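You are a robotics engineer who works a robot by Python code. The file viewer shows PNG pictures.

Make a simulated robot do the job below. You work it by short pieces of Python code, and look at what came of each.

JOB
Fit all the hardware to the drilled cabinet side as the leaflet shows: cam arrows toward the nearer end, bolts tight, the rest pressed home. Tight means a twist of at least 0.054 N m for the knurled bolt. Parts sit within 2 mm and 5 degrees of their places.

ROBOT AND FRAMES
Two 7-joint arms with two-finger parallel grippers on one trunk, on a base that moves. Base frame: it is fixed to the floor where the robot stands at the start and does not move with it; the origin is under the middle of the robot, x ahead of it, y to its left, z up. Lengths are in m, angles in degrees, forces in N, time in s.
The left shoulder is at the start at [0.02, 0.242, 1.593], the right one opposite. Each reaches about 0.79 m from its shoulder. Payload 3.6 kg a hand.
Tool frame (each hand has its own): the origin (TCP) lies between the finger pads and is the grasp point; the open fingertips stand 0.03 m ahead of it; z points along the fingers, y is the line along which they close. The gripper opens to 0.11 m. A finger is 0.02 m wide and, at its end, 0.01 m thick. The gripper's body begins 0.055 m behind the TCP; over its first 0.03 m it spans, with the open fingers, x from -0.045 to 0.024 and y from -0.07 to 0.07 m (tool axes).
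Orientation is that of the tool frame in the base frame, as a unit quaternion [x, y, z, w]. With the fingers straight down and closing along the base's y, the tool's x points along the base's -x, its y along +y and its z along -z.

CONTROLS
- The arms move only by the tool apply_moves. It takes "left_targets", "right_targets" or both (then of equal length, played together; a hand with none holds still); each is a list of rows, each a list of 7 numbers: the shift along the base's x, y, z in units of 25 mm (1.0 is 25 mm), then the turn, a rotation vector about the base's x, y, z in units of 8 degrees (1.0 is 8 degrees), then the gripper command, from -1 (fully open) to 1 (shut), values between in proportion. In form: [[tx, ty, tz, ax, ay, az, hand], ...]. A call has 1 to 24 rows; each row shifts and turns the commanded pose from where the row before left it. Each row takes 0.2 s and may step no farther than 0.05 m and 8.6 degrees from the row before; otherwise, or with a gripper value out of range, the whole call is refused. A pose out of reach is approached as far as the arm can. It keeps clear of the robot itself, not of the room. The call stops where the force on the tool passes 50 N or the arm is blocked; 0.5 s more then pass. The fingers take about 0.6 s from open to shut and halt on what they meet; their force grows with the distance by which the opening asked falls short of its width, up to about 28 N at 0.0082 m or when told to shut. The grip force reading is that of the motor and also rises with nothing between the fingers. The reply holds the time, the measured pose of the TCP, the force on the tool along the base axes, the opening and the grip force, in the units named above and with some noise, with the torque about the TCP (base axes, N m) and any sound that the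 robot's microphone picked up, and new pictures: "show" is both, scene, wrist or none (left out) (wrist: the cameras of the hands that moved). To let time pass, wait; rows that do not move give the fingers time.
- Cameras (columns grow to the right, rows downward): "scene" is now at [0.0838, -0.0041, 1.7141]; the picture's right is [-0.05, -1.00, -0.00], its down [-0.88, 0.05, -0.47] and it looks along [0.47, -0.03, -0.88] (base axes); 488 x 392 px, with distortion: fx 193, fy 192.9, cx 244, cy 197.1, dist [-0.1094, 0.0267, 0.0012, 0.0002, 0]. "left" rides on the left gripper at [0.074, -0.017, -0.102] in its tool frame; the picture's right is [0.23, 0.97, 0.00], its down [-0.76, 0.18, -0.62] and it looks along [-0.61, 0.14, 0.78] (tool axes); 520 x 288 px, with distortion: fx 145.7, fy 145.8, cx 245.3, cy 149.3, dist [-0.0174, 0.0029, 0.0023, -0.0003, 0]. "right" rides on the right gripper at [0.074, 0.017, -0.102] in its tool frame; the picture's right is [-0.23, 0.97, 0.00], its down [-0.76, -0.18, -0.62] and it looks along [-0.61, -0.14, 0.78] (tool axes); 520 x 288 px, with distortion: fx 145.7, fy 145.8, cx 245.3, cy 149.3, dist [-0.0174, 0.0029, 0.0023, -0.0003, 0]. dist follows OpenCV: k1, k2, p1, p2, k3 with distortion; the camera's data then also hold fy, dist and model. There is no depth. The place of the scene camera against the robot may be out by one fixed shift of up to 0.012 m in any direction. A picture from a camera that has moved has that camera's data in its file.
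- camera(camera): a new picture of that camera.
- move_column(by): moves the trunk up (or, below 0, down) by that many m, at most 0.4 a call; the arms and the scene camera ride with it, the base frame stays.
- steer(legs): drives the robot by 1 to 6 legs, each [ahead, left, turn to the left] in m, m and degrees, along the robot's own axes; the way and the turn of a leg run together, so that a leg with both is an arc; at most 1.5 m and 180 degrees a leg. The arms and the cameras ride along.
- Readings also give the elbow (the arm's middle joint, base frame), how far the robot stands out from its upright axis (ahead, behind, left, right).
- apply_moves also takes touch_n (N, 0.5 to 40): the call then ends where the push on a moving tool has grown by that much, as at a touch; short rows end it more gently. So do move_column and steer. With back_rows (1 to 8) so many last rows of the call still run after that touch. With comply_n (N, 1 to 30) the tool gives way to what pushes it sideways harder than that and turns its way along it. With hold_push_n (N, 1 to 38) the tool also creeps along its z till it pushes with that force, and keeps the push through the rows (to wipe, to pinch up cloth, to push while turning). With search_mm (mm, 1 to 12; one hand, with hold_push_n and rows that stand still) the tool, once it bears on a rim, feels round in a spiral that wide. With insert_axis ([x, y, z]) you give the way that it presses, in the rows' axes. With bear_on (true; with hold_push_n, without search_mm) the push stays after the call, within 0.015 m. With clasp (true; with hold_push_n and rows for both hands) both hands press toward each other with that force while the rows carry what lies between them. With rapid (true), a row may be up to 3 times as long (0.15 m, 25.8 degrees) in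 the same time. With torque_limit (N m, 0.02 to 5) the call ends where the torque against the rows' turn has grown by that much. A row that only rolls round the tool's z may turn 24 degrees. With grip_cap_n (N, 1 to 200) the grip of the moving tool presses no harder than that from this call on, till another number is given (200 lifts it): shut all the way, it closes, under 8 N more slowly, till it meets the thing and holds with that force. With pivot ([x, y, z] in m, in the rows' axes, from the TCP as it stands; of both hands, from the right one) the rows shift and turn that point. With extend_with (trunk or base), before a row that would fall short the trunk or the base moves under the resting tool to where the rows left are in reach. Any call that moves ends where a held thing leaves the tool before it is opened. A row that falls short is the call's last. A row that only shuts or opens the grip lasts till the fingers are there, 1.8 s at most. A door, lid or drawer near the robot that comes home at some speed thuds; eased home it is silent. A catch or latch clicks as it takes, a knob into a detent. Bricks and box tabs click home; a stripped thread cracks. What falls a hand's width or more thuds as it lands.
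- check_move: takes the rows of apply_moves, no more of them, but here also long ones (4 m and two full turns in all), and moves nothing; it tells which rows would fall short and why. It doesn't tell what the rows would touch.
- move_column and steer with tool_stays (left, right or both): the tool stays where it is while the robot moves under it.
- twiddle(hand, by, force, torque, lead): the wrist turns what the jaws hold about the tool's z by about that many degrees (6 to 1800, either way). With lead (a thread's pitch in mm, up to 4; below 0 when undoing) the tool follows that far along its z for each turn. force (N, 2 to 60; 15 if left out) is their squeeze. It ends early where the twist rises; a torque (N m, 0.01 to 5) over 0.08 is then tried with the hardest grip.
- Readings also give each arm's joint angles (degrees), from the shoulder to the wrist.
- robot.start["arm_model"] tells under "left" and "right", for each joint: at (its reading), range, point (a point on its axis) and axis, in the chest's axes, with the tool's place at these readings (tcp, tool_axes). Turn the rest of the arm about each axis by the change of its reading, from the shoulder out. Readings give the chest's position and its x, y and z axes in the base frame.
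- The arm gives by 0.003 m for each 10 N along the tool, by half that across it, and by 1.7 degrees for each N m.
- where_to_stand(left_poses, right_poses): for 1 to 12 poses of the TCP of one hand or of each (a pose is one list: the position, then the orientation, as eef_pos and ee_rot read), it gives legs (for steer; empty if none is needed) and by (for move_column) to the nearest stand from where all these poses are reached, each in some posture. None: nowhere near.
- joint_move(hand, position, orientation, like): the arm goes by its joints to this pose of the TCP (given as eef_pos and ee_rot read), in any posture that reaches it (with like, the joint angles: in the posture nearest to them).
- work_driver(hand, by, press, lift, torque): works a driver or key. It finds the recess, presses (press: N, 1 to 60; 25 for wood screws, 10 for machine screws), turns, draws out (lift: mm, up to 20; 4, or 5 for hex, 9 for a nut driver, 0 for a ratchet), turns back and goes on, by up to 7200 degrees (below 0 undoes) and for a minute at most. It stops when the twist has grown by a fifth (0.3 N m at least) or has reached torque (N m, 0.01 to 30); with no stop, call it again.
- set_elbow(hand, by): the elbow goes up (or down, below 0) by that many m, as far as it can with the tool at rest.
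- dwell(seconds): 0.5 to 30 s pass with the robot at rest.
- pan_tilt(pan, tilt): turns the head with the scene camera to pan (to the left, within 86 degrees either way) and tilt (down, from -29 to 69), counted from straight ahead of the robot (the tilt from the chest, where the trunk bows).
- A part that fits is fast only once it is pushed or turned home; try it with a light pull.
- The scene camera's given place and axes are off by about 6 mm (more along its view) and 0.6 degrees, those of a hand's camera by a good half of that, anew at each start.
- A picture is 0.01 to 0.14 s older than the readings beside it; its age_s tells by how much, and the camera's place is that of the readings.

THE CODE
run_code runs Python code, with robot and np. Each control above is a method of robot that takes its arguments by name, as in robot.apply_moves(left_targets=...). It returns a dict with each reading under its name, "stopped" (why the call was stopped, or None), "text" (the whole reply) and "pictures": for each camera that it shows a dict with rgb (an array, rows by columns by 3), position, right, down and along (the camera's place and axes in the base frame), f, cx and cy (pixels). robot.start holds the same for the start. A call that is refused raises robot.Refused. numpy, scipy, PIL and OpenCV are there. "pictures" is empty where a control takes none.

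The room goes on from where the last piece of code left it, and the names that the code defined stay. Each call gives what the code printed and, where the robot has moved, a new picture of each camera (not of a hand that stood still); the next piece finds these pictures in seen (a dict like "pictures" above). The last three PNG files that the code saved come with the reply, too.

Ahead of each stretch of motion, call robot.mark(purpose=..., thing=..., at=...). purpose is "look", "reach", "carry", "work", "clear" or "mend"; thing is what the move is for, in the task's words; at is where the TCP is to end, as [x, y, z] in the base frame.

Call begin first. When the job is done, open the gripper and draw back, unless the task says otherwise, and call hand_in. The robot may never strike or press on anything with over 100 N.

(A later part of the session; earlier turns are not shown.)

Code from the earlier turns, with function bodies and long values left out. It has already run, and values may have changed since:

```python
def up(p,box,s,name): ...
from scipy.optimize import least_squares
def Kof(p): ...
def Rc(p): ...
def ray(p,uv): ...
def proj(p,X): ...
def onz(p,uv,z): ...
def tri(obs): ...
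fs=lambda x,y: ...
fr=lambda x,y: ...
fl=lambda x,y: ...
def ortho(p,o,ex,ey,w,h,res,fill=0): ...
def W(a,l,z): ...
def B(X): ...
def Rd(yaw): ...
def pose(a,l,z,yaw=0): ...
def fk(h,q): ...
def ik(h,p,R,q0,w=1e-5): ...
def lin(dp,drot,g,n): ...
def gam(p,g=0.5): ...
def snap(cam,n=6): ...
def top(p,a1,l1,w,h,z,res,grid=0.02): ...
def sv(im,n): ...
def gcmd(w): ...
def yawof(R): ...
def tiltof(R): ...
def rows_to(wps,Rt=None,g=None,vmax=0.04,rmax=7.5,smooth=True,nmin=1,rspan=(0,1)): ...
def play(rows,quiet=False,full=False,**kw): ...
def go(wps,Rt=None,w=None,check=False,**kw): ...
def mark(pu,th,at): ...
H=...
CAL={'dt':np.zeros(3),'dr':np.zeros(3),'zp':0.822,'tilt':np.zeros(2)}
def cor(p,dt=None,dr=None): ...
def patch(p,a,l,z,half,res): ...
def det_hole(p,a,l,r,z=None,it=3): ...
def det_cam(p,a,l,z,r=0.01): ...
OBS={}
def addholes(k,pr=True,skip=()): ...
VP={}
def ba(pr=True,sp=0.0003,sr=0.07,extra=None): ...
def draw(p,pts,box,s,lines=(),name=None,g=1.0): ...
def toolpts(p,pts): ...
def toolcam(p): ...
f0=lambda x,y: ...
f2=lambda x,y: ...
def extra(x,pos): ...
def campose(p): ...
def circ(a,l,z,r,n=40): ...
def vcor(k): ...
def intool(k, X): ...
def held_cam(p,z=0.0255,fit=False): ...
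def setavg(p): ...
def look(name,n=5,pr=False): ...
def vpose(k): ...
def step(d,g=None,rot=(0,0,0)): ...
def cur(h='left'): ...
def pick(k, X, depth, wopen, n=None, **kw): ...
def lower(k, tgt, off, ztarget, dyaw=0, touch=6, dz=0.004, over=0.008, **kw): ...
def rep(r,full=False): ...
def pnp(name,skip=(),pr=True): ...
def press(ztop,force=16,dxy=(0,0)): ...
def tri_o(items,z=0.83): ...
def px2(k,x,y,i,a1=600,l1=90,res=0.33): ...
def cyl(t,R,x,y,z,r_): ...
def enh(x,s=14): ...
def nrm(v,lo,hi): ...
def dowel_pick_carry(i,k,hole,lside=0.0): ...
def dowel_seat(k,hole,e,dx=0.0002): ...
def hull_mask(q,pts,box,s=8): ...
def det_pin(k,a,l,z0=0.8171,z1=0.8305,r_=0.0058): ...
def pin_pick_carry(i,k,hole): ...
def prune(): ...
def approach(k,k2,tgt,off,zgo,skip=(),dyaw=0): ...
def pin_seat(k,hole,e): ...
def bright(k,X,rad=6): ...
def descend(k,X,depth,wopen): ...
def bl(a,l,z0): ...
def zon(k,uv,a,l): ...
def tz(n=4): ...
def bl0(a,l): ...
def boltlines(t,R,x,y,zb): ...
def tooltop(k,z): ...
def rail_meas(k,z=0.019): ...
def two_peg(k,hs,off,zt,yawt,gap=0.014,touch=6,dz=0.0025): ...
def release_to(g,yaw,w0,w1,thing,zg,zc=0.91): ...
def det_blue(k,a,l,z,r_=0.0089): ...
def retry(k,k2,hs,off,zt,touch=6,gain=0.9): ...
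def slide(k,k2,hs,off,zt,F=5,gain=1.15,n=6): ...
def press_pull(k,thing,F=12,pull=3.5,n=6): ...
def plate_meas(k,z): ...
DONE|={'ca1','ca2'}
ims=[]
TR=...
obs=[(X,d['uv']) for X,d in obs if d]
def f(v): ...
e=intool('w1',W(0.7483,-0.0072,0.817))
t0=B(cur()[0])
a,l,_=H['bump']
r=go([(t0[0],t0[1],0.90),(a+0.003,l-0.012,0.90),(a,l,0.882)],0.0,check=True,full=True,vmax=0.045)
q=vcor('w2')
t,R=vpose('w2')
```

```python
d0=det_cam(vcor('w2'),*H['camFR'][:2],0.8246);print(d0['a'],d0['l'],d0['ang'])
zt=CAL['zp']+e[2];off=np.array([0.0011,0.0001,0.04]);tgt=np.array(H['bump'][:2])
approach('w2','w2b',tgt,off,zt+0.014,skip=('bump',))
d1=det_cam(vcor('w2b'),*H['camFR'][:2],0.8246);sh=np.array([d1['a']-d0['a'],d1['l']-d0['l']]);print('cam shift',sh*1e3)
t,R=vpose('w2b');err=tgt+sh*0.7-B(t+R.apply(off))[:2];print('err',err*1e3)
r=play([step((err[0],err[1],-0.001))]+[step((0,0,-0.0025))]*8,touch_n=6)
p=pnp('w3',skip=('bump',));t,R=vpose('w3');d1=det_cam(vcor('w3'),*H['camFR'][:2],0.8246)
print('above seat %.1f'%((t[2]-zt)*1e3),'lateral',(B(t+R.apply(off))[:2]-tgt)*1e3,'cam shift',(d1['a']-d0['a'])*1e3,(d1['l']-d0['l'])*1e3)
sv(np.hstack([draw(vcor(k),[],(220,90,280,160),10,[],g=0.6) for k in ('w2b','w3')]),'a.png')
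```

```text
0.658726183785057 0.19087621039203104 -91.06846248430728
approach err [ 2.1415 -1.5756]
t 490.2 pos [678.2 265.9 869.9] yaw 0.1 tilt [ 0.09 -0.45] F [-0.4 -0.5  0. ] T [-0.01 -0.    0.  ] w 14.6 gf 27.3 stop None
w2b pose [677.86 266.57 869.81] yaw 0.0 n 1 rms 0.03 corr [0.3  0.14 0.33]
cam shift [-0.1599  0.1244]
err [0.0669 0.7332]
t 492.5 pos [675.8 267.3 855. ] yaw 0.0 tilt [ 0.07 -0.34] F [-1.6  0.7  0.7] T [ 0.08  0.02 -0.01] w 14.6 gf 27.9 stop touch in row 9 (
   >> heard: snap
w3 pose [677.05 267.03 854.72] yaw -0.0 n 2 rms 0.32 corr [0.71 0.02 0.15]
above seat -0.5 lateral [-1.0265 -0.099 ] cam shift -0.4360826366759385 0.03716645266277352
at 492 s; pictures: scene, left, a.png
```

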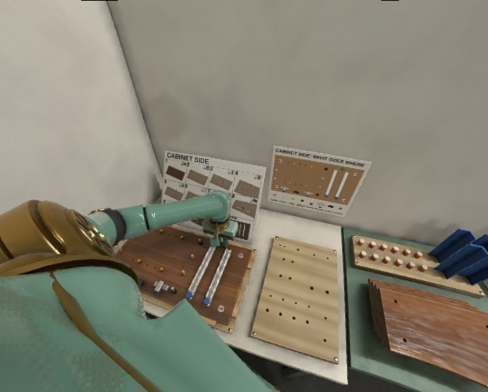

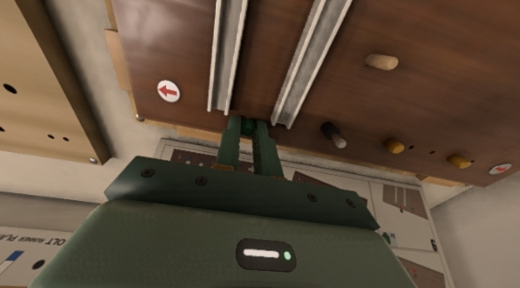

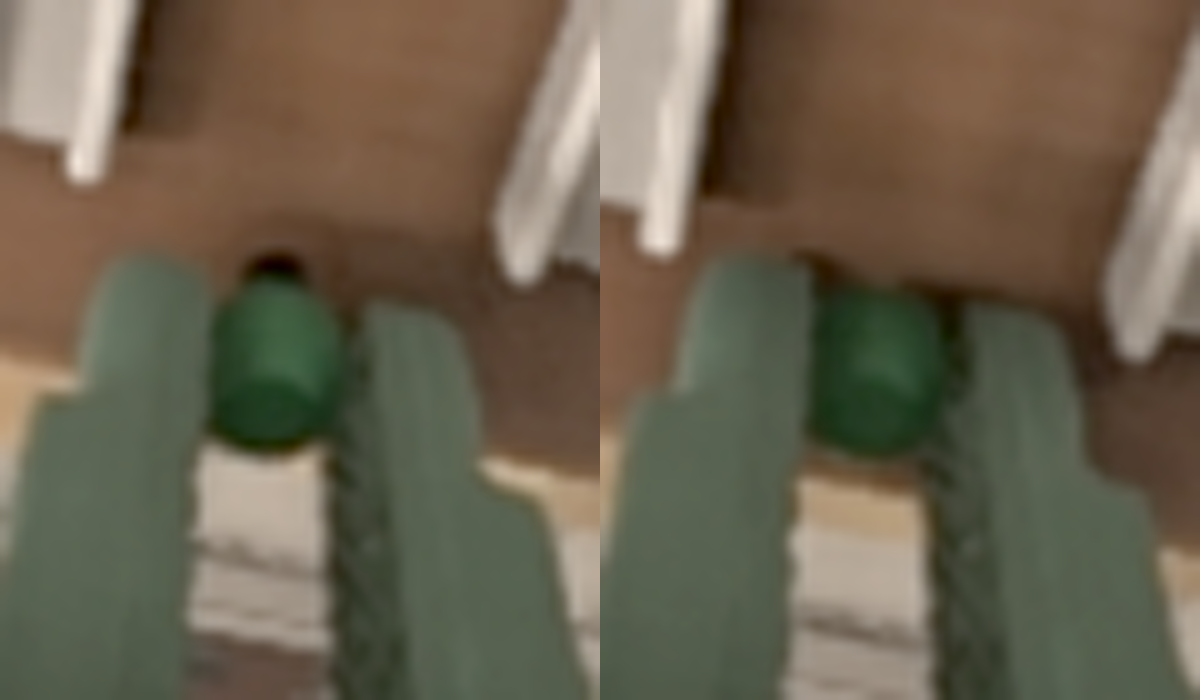

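```python
DONE.add('bump')
ok=press_pull('w4','bumper',F=11,pull=2.5)
if ok:
    g=(0.53,0.10,0.99);mark('clear','bumper',g)
    play([step((0,0,0),gcmd(0.021))],quiet=True)
    t0=B(cur()[0]);rows=rows_to([(t0[0],t0[1],0.93),g],5.0,-1.0,vmax=0.04,rspan=(0.3,1));zz=t0[2]
    for q_ in rows:
        if zz>0.90: break
        q_[6]=gcmd(0.021);zz+=q_[2]*0.025
    c=robot.check_move(left_targets=[[float(x) for x in q] for q in rows])['text'];print(c)
    if c.startswith('every'):
        r=play(rows,full=True)
        p=look('z0',8);VP['z0']=np.zeros(6);s=snap('scene',8)
        sv(top(vcor('z0'),0.72,0.66,0.53,0.31,0.826,0.0004),'a.png')
        up(s,(110,205,270,340),8,'b.png')
```

```text
t 493.8 pos [675.8 267.3 855. ] yaw 0.0 tilt [ 0.07 -0.34] F [-2.6  2.2 10.6] T [ 0.09  0.1  -0.02] w 14.6 gf 28.0 stop None
   >> left_mean force: [-2.26, 2.69, 10.16]
w4p pose [677.03 266.99 854.69] yaw -0.0 n 2 rms 0.33 corr [0.71 0.02 0.16]
t 494.9 pos [675.8 267.3 855. ] yaw 0.0 tilt [ 0.07 -0.34] F [-0.7 -0.3  0.6] T [ 0.06 -0.05  0.01] w 14.6 gf 28.3 stop None
   >> left_mean force: [-1.1, 0.36, 0.66]
w4q pose [677.06 266.98 854.66] yaw -0.0 n 2 rms 0.29 corr [ 0.75 -0.02  0.11]
pull 0.66 rise -0.03
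at 495 s; pictures: scene
```

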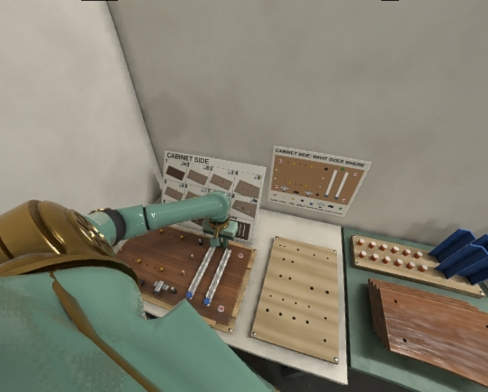

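```python
r=play([step((0,0,0.0012))]+[step((0,0,0))]*3);pnp('w5')
if r['left_mean force'][2]<-1.8 and vpose('w5')[0][2]<0.8552:
    g=(0.53,0.10,0.99);mark('clear','bumper',g)
    play([step((0,0,0),gcmd(0.021))],quiet=True)
    t0=B(cur()[0]);rows=rows_to([(t0[0],t0[1],0.93),g],5.0,-1.0,vmax=0.04,rspan=(0.3,1));zz=t0[2]
    for q_ in rows:
        if zz>0.90: break
        q_[6]=gcmd(0.021);zz+=q_[2]*0.025
    c=robot.check_move(left_targets=[[float(x) for x in q] for q in rows])['text'];print(c)
    if c.startswith('every'):
        r=play(rows,full=True)
        p=look('z0',8);VP['z0']=np.zeros(6);s=snap('scene',8)
        sv(top(vcor('z0'),0.72,0.66,0.53,0.31,0.826,0.0004),'a.png')
        up(s,(110,205,270,340),8,'b.png')
```

```text
t 495.8 pos [675.8 267.3 855. ] yaw 0.0 tilt [ 0.07 -0.34] F [-1.8 -0.8 -1.9] T [ 0.03  0.01 -0.01] w 14.6 gf 28.6 stop None
   >> left_mean force: [-0.52, 0.39, -2.2]
w5 pose [677.07 266.99 854.62] yaw -0.0 n 2 rms 0.36 corr [0.76 0.02 0.09]
every row is in reach
t 499.0 pos [531.5  98.2 991.3] yaw 5.2 tilt [-0.06  0.22] F [ 0.2  0.7 -0.1] T [-0.02  0.02  0.04] w 110.0 gf 0.0 stop None
   q [39.6, 44.4, -56.9, 133.8, 108.0, -136.2, 153.6] elbow [0.544 0.38  1.115] chest [0.2046 0.0459 1.2996]
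at 499 s; pictures: scene, left, a.png, b.png
```

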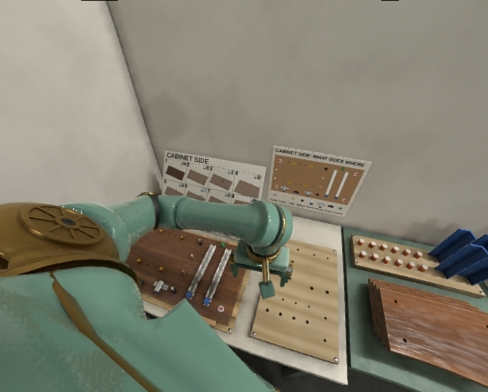

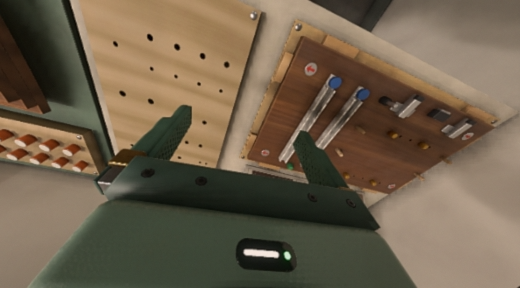

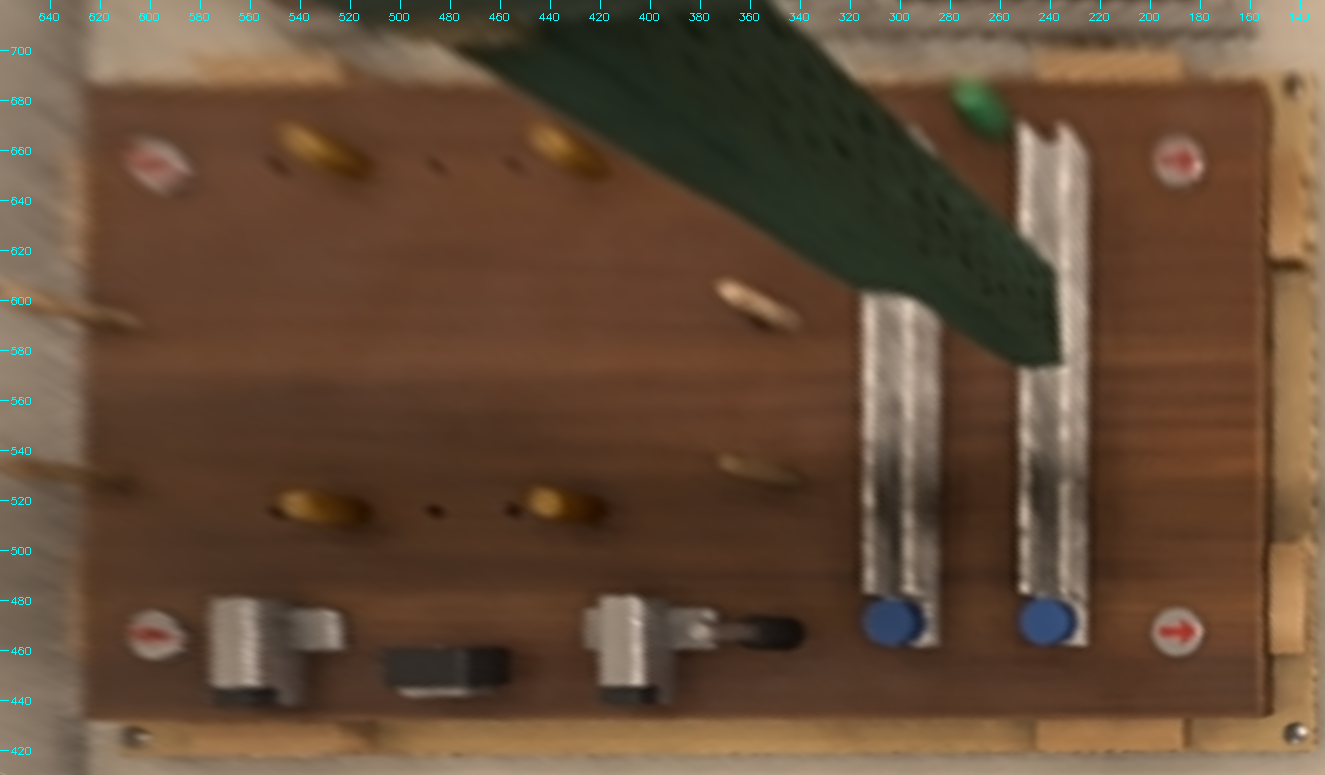

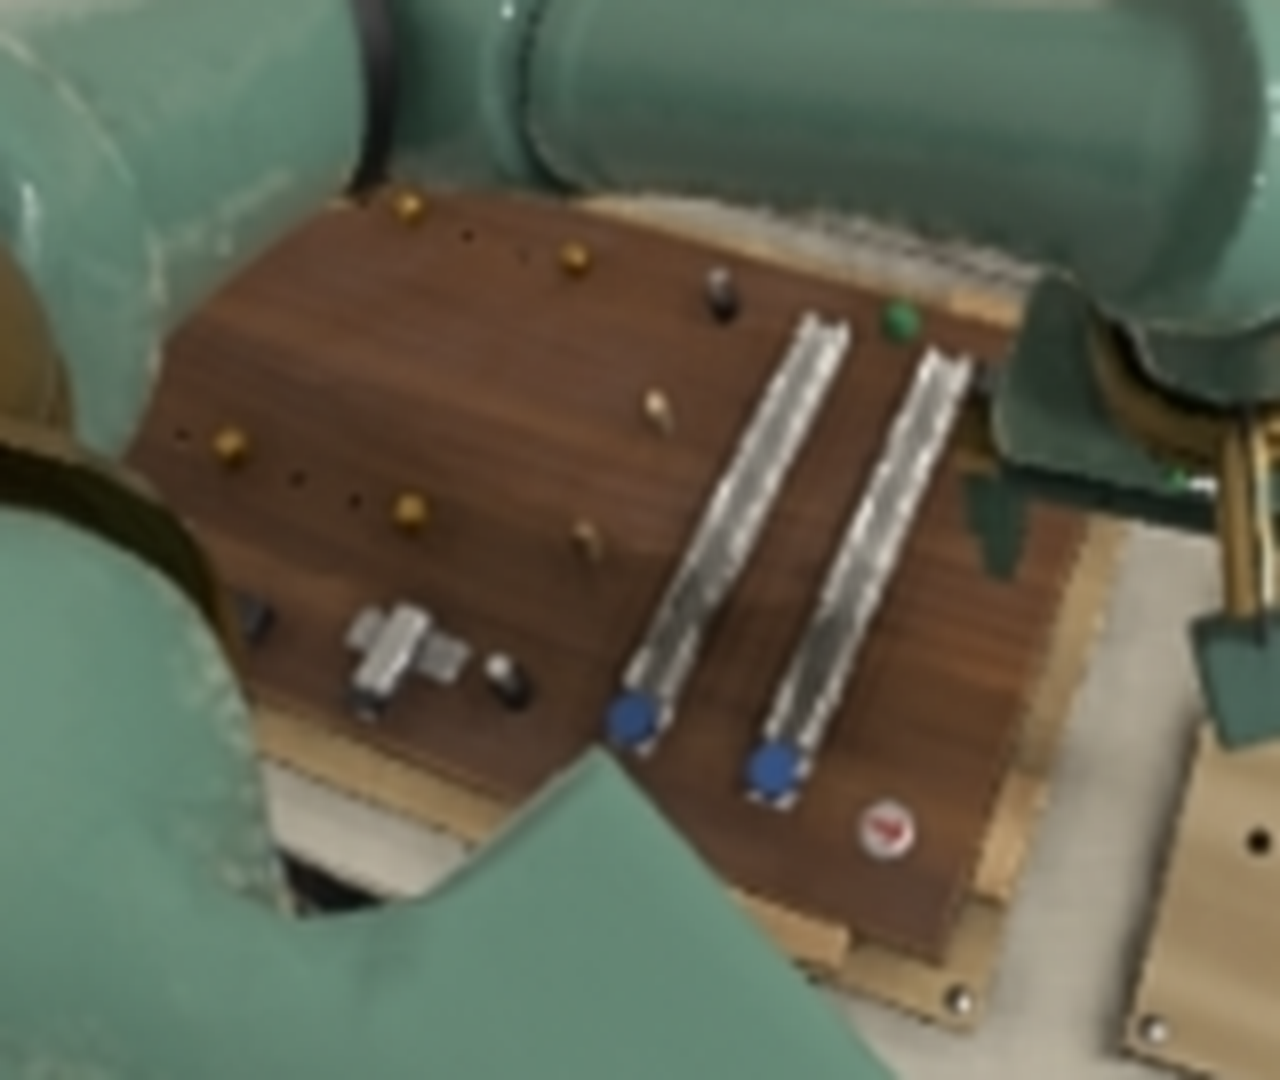

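```python
for n,ks in dict(camNR=('t2','o3','z0'),camFR=('w2','w3','z0'),camNL=('s3','s3c','u4'),camFL=('i2','i3','k3')).items():
    for k in ks:
        d=det_cam(vcor(k),*H[n][:2],0.8246)
        if d: print(n,k,'off',round((d['a']-H[n][0])*1e3,1),round((d['l']-H[n][1])*1e3,1),'ang %.1f'%d['ang'],'res %.2f'%d['res'])
ims=[]
zp=CAL['zp']
for n,k,h_,r_ in [('dowLF','k2',.023,.003),('dowLN','m2',.023,.003),('dowRF','w2',.023,.003),('dowRN','p3',.023,.003),('pF1','w2',.0138,.005),('pF4','w2',.0138,.005),('pN1','p3',.0138,.005),('pN4','p3',.0138,.005),('boltF','w2',.032,.0035),('boltN','p3',.032,.0035)]:
    q=vcor(k);a,l,_=H[n];u,v=proj(q,W(a,l,zp+h_/2)).round().astype(int);u=min(max(u,22),498);v=min(max(v,18),270)
    ims.append(draw(q,[],(u-22,v-18,u+22,v+18),6,[circ(a,l,zp+h_,r_)],g=0.55))
sv(np.vstack([np.hstack(ims[:5]),np.hstack(ims[5:])]),'a.png')
```

```text
camNR t2 off -0.6 0.3 ang -91.7 res 0.18
camNR o3 off 0.1 0.3 ang -91.1 res 0.12
camNR z0 off -2.2 -0.6 ang -90.0 res 0.15
camFR w2 off -0.2 -0.0 ang -91.1 res 0.05
camFR w3 off -0.6 0.0 ang -90.4 res 0.06
camFR z0 off -2.5 -1.5 ang -98.2 res 0.24
camNL s3 off -0.3 -1.0 ang 89.3 res 0.08
camNL s3c off -0.0 -0.8 ang 89.2 res 0.10
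camNL u4 off -0.2 -0.6 ang 88.4 res 0.11
camFL i2 off 0.1 -0.6 ang 90.8 res 0.13
camFL i3 off 0.2 -0.3 ang 91.2 res 0.12
camFL k3 off 0.2 -0.1 ang 89.7 res 0.16
at 499 s; pictures: a.png
```

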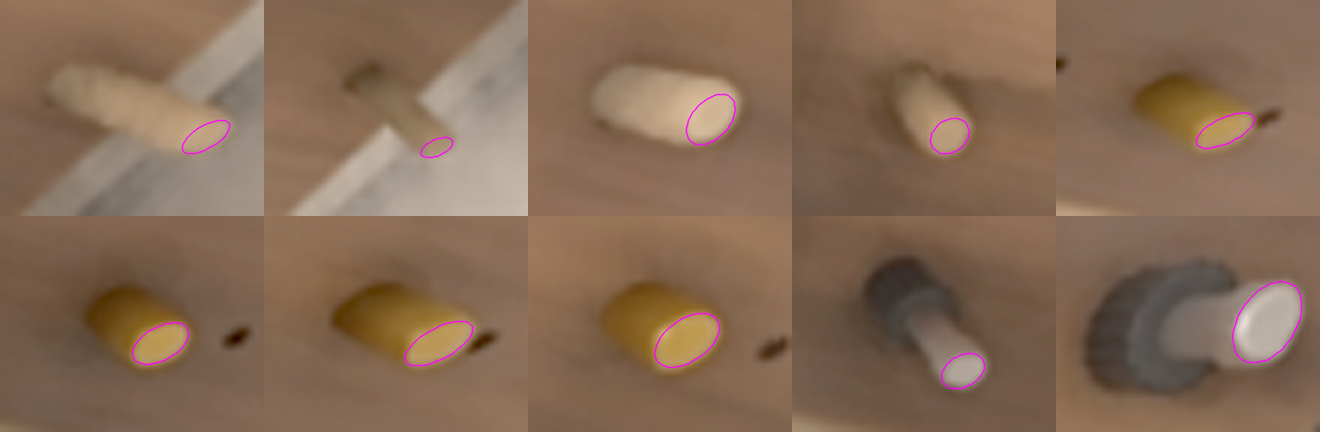

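```python
from PIL import Image
r1 = robot.camera(camera="scene")
r2 = robot.camera(camera="left")
a_ = r1["pictures"]["scene"]["rgb"]; b_ = r2["pictures"]["left"]["rgb"]
Image.fromarray(np.asarray(a_).astype(np.uint8)).resize((a_.shape[1]*3, a_.shape[0]*3), Image.LANCZOS).save("final_scene.png")
Image.fromarray(np.asarray(b_).astype(np.uint8)).resize((b_.shape[1]*3, b_.shape[0]*3), Image.LANCZOS).save("final_left.png")
print(r2["text"][:1500])
```

```text
taken
at 499 s; pictures: final_scene.png, final_left.png
```

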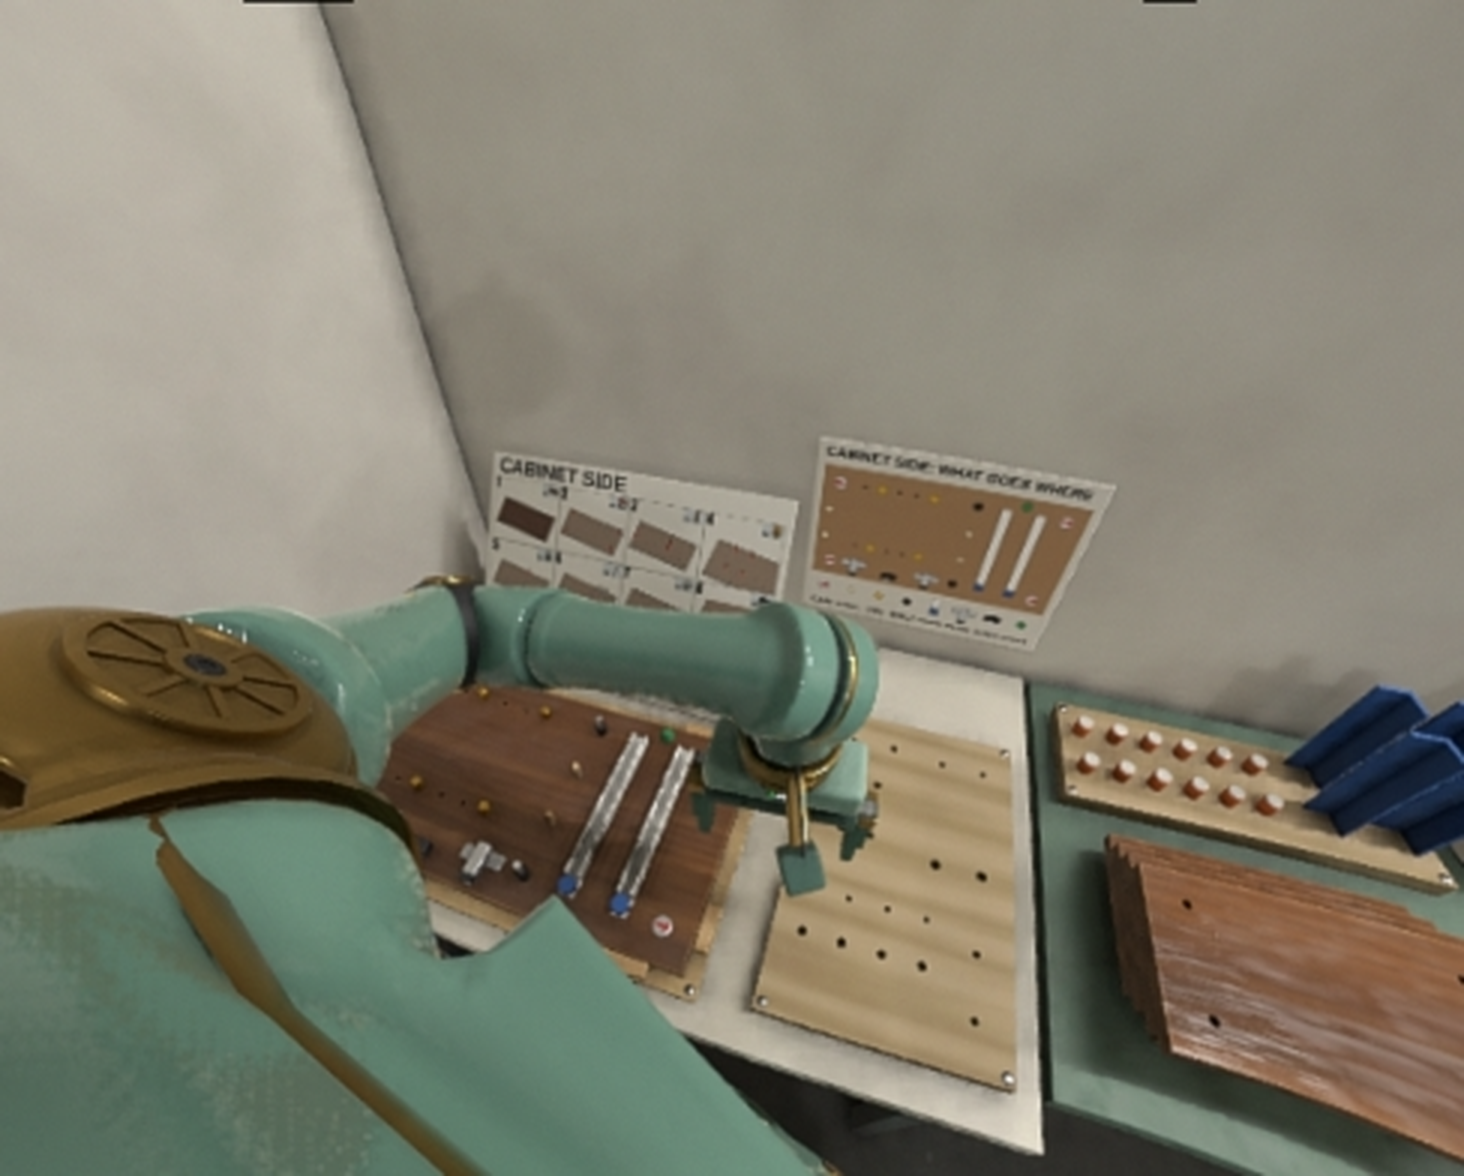

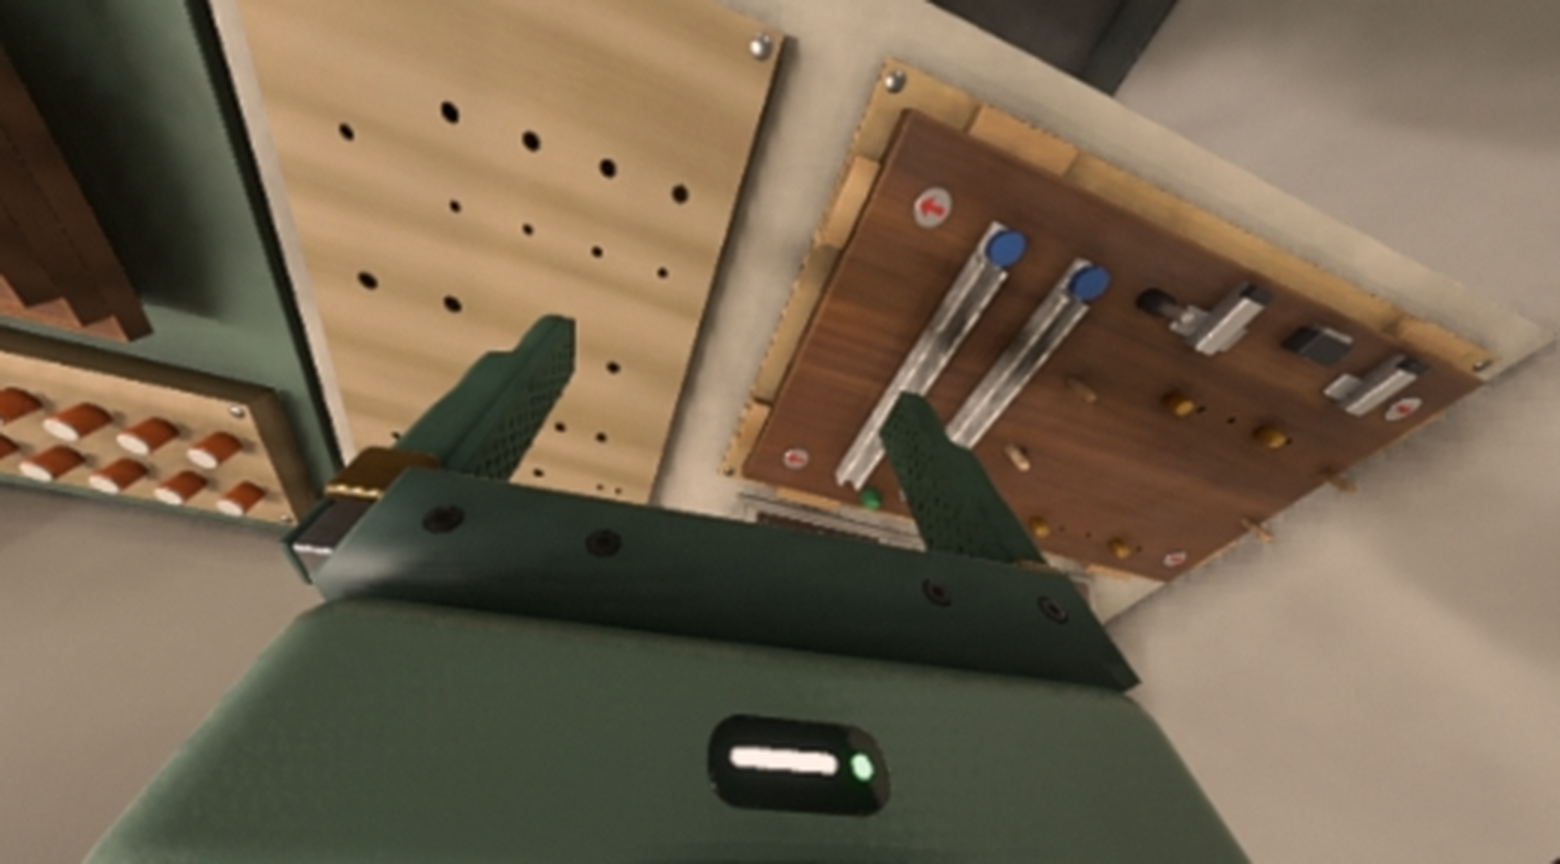

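Request:
hand_in()

```text
Handed in.
```

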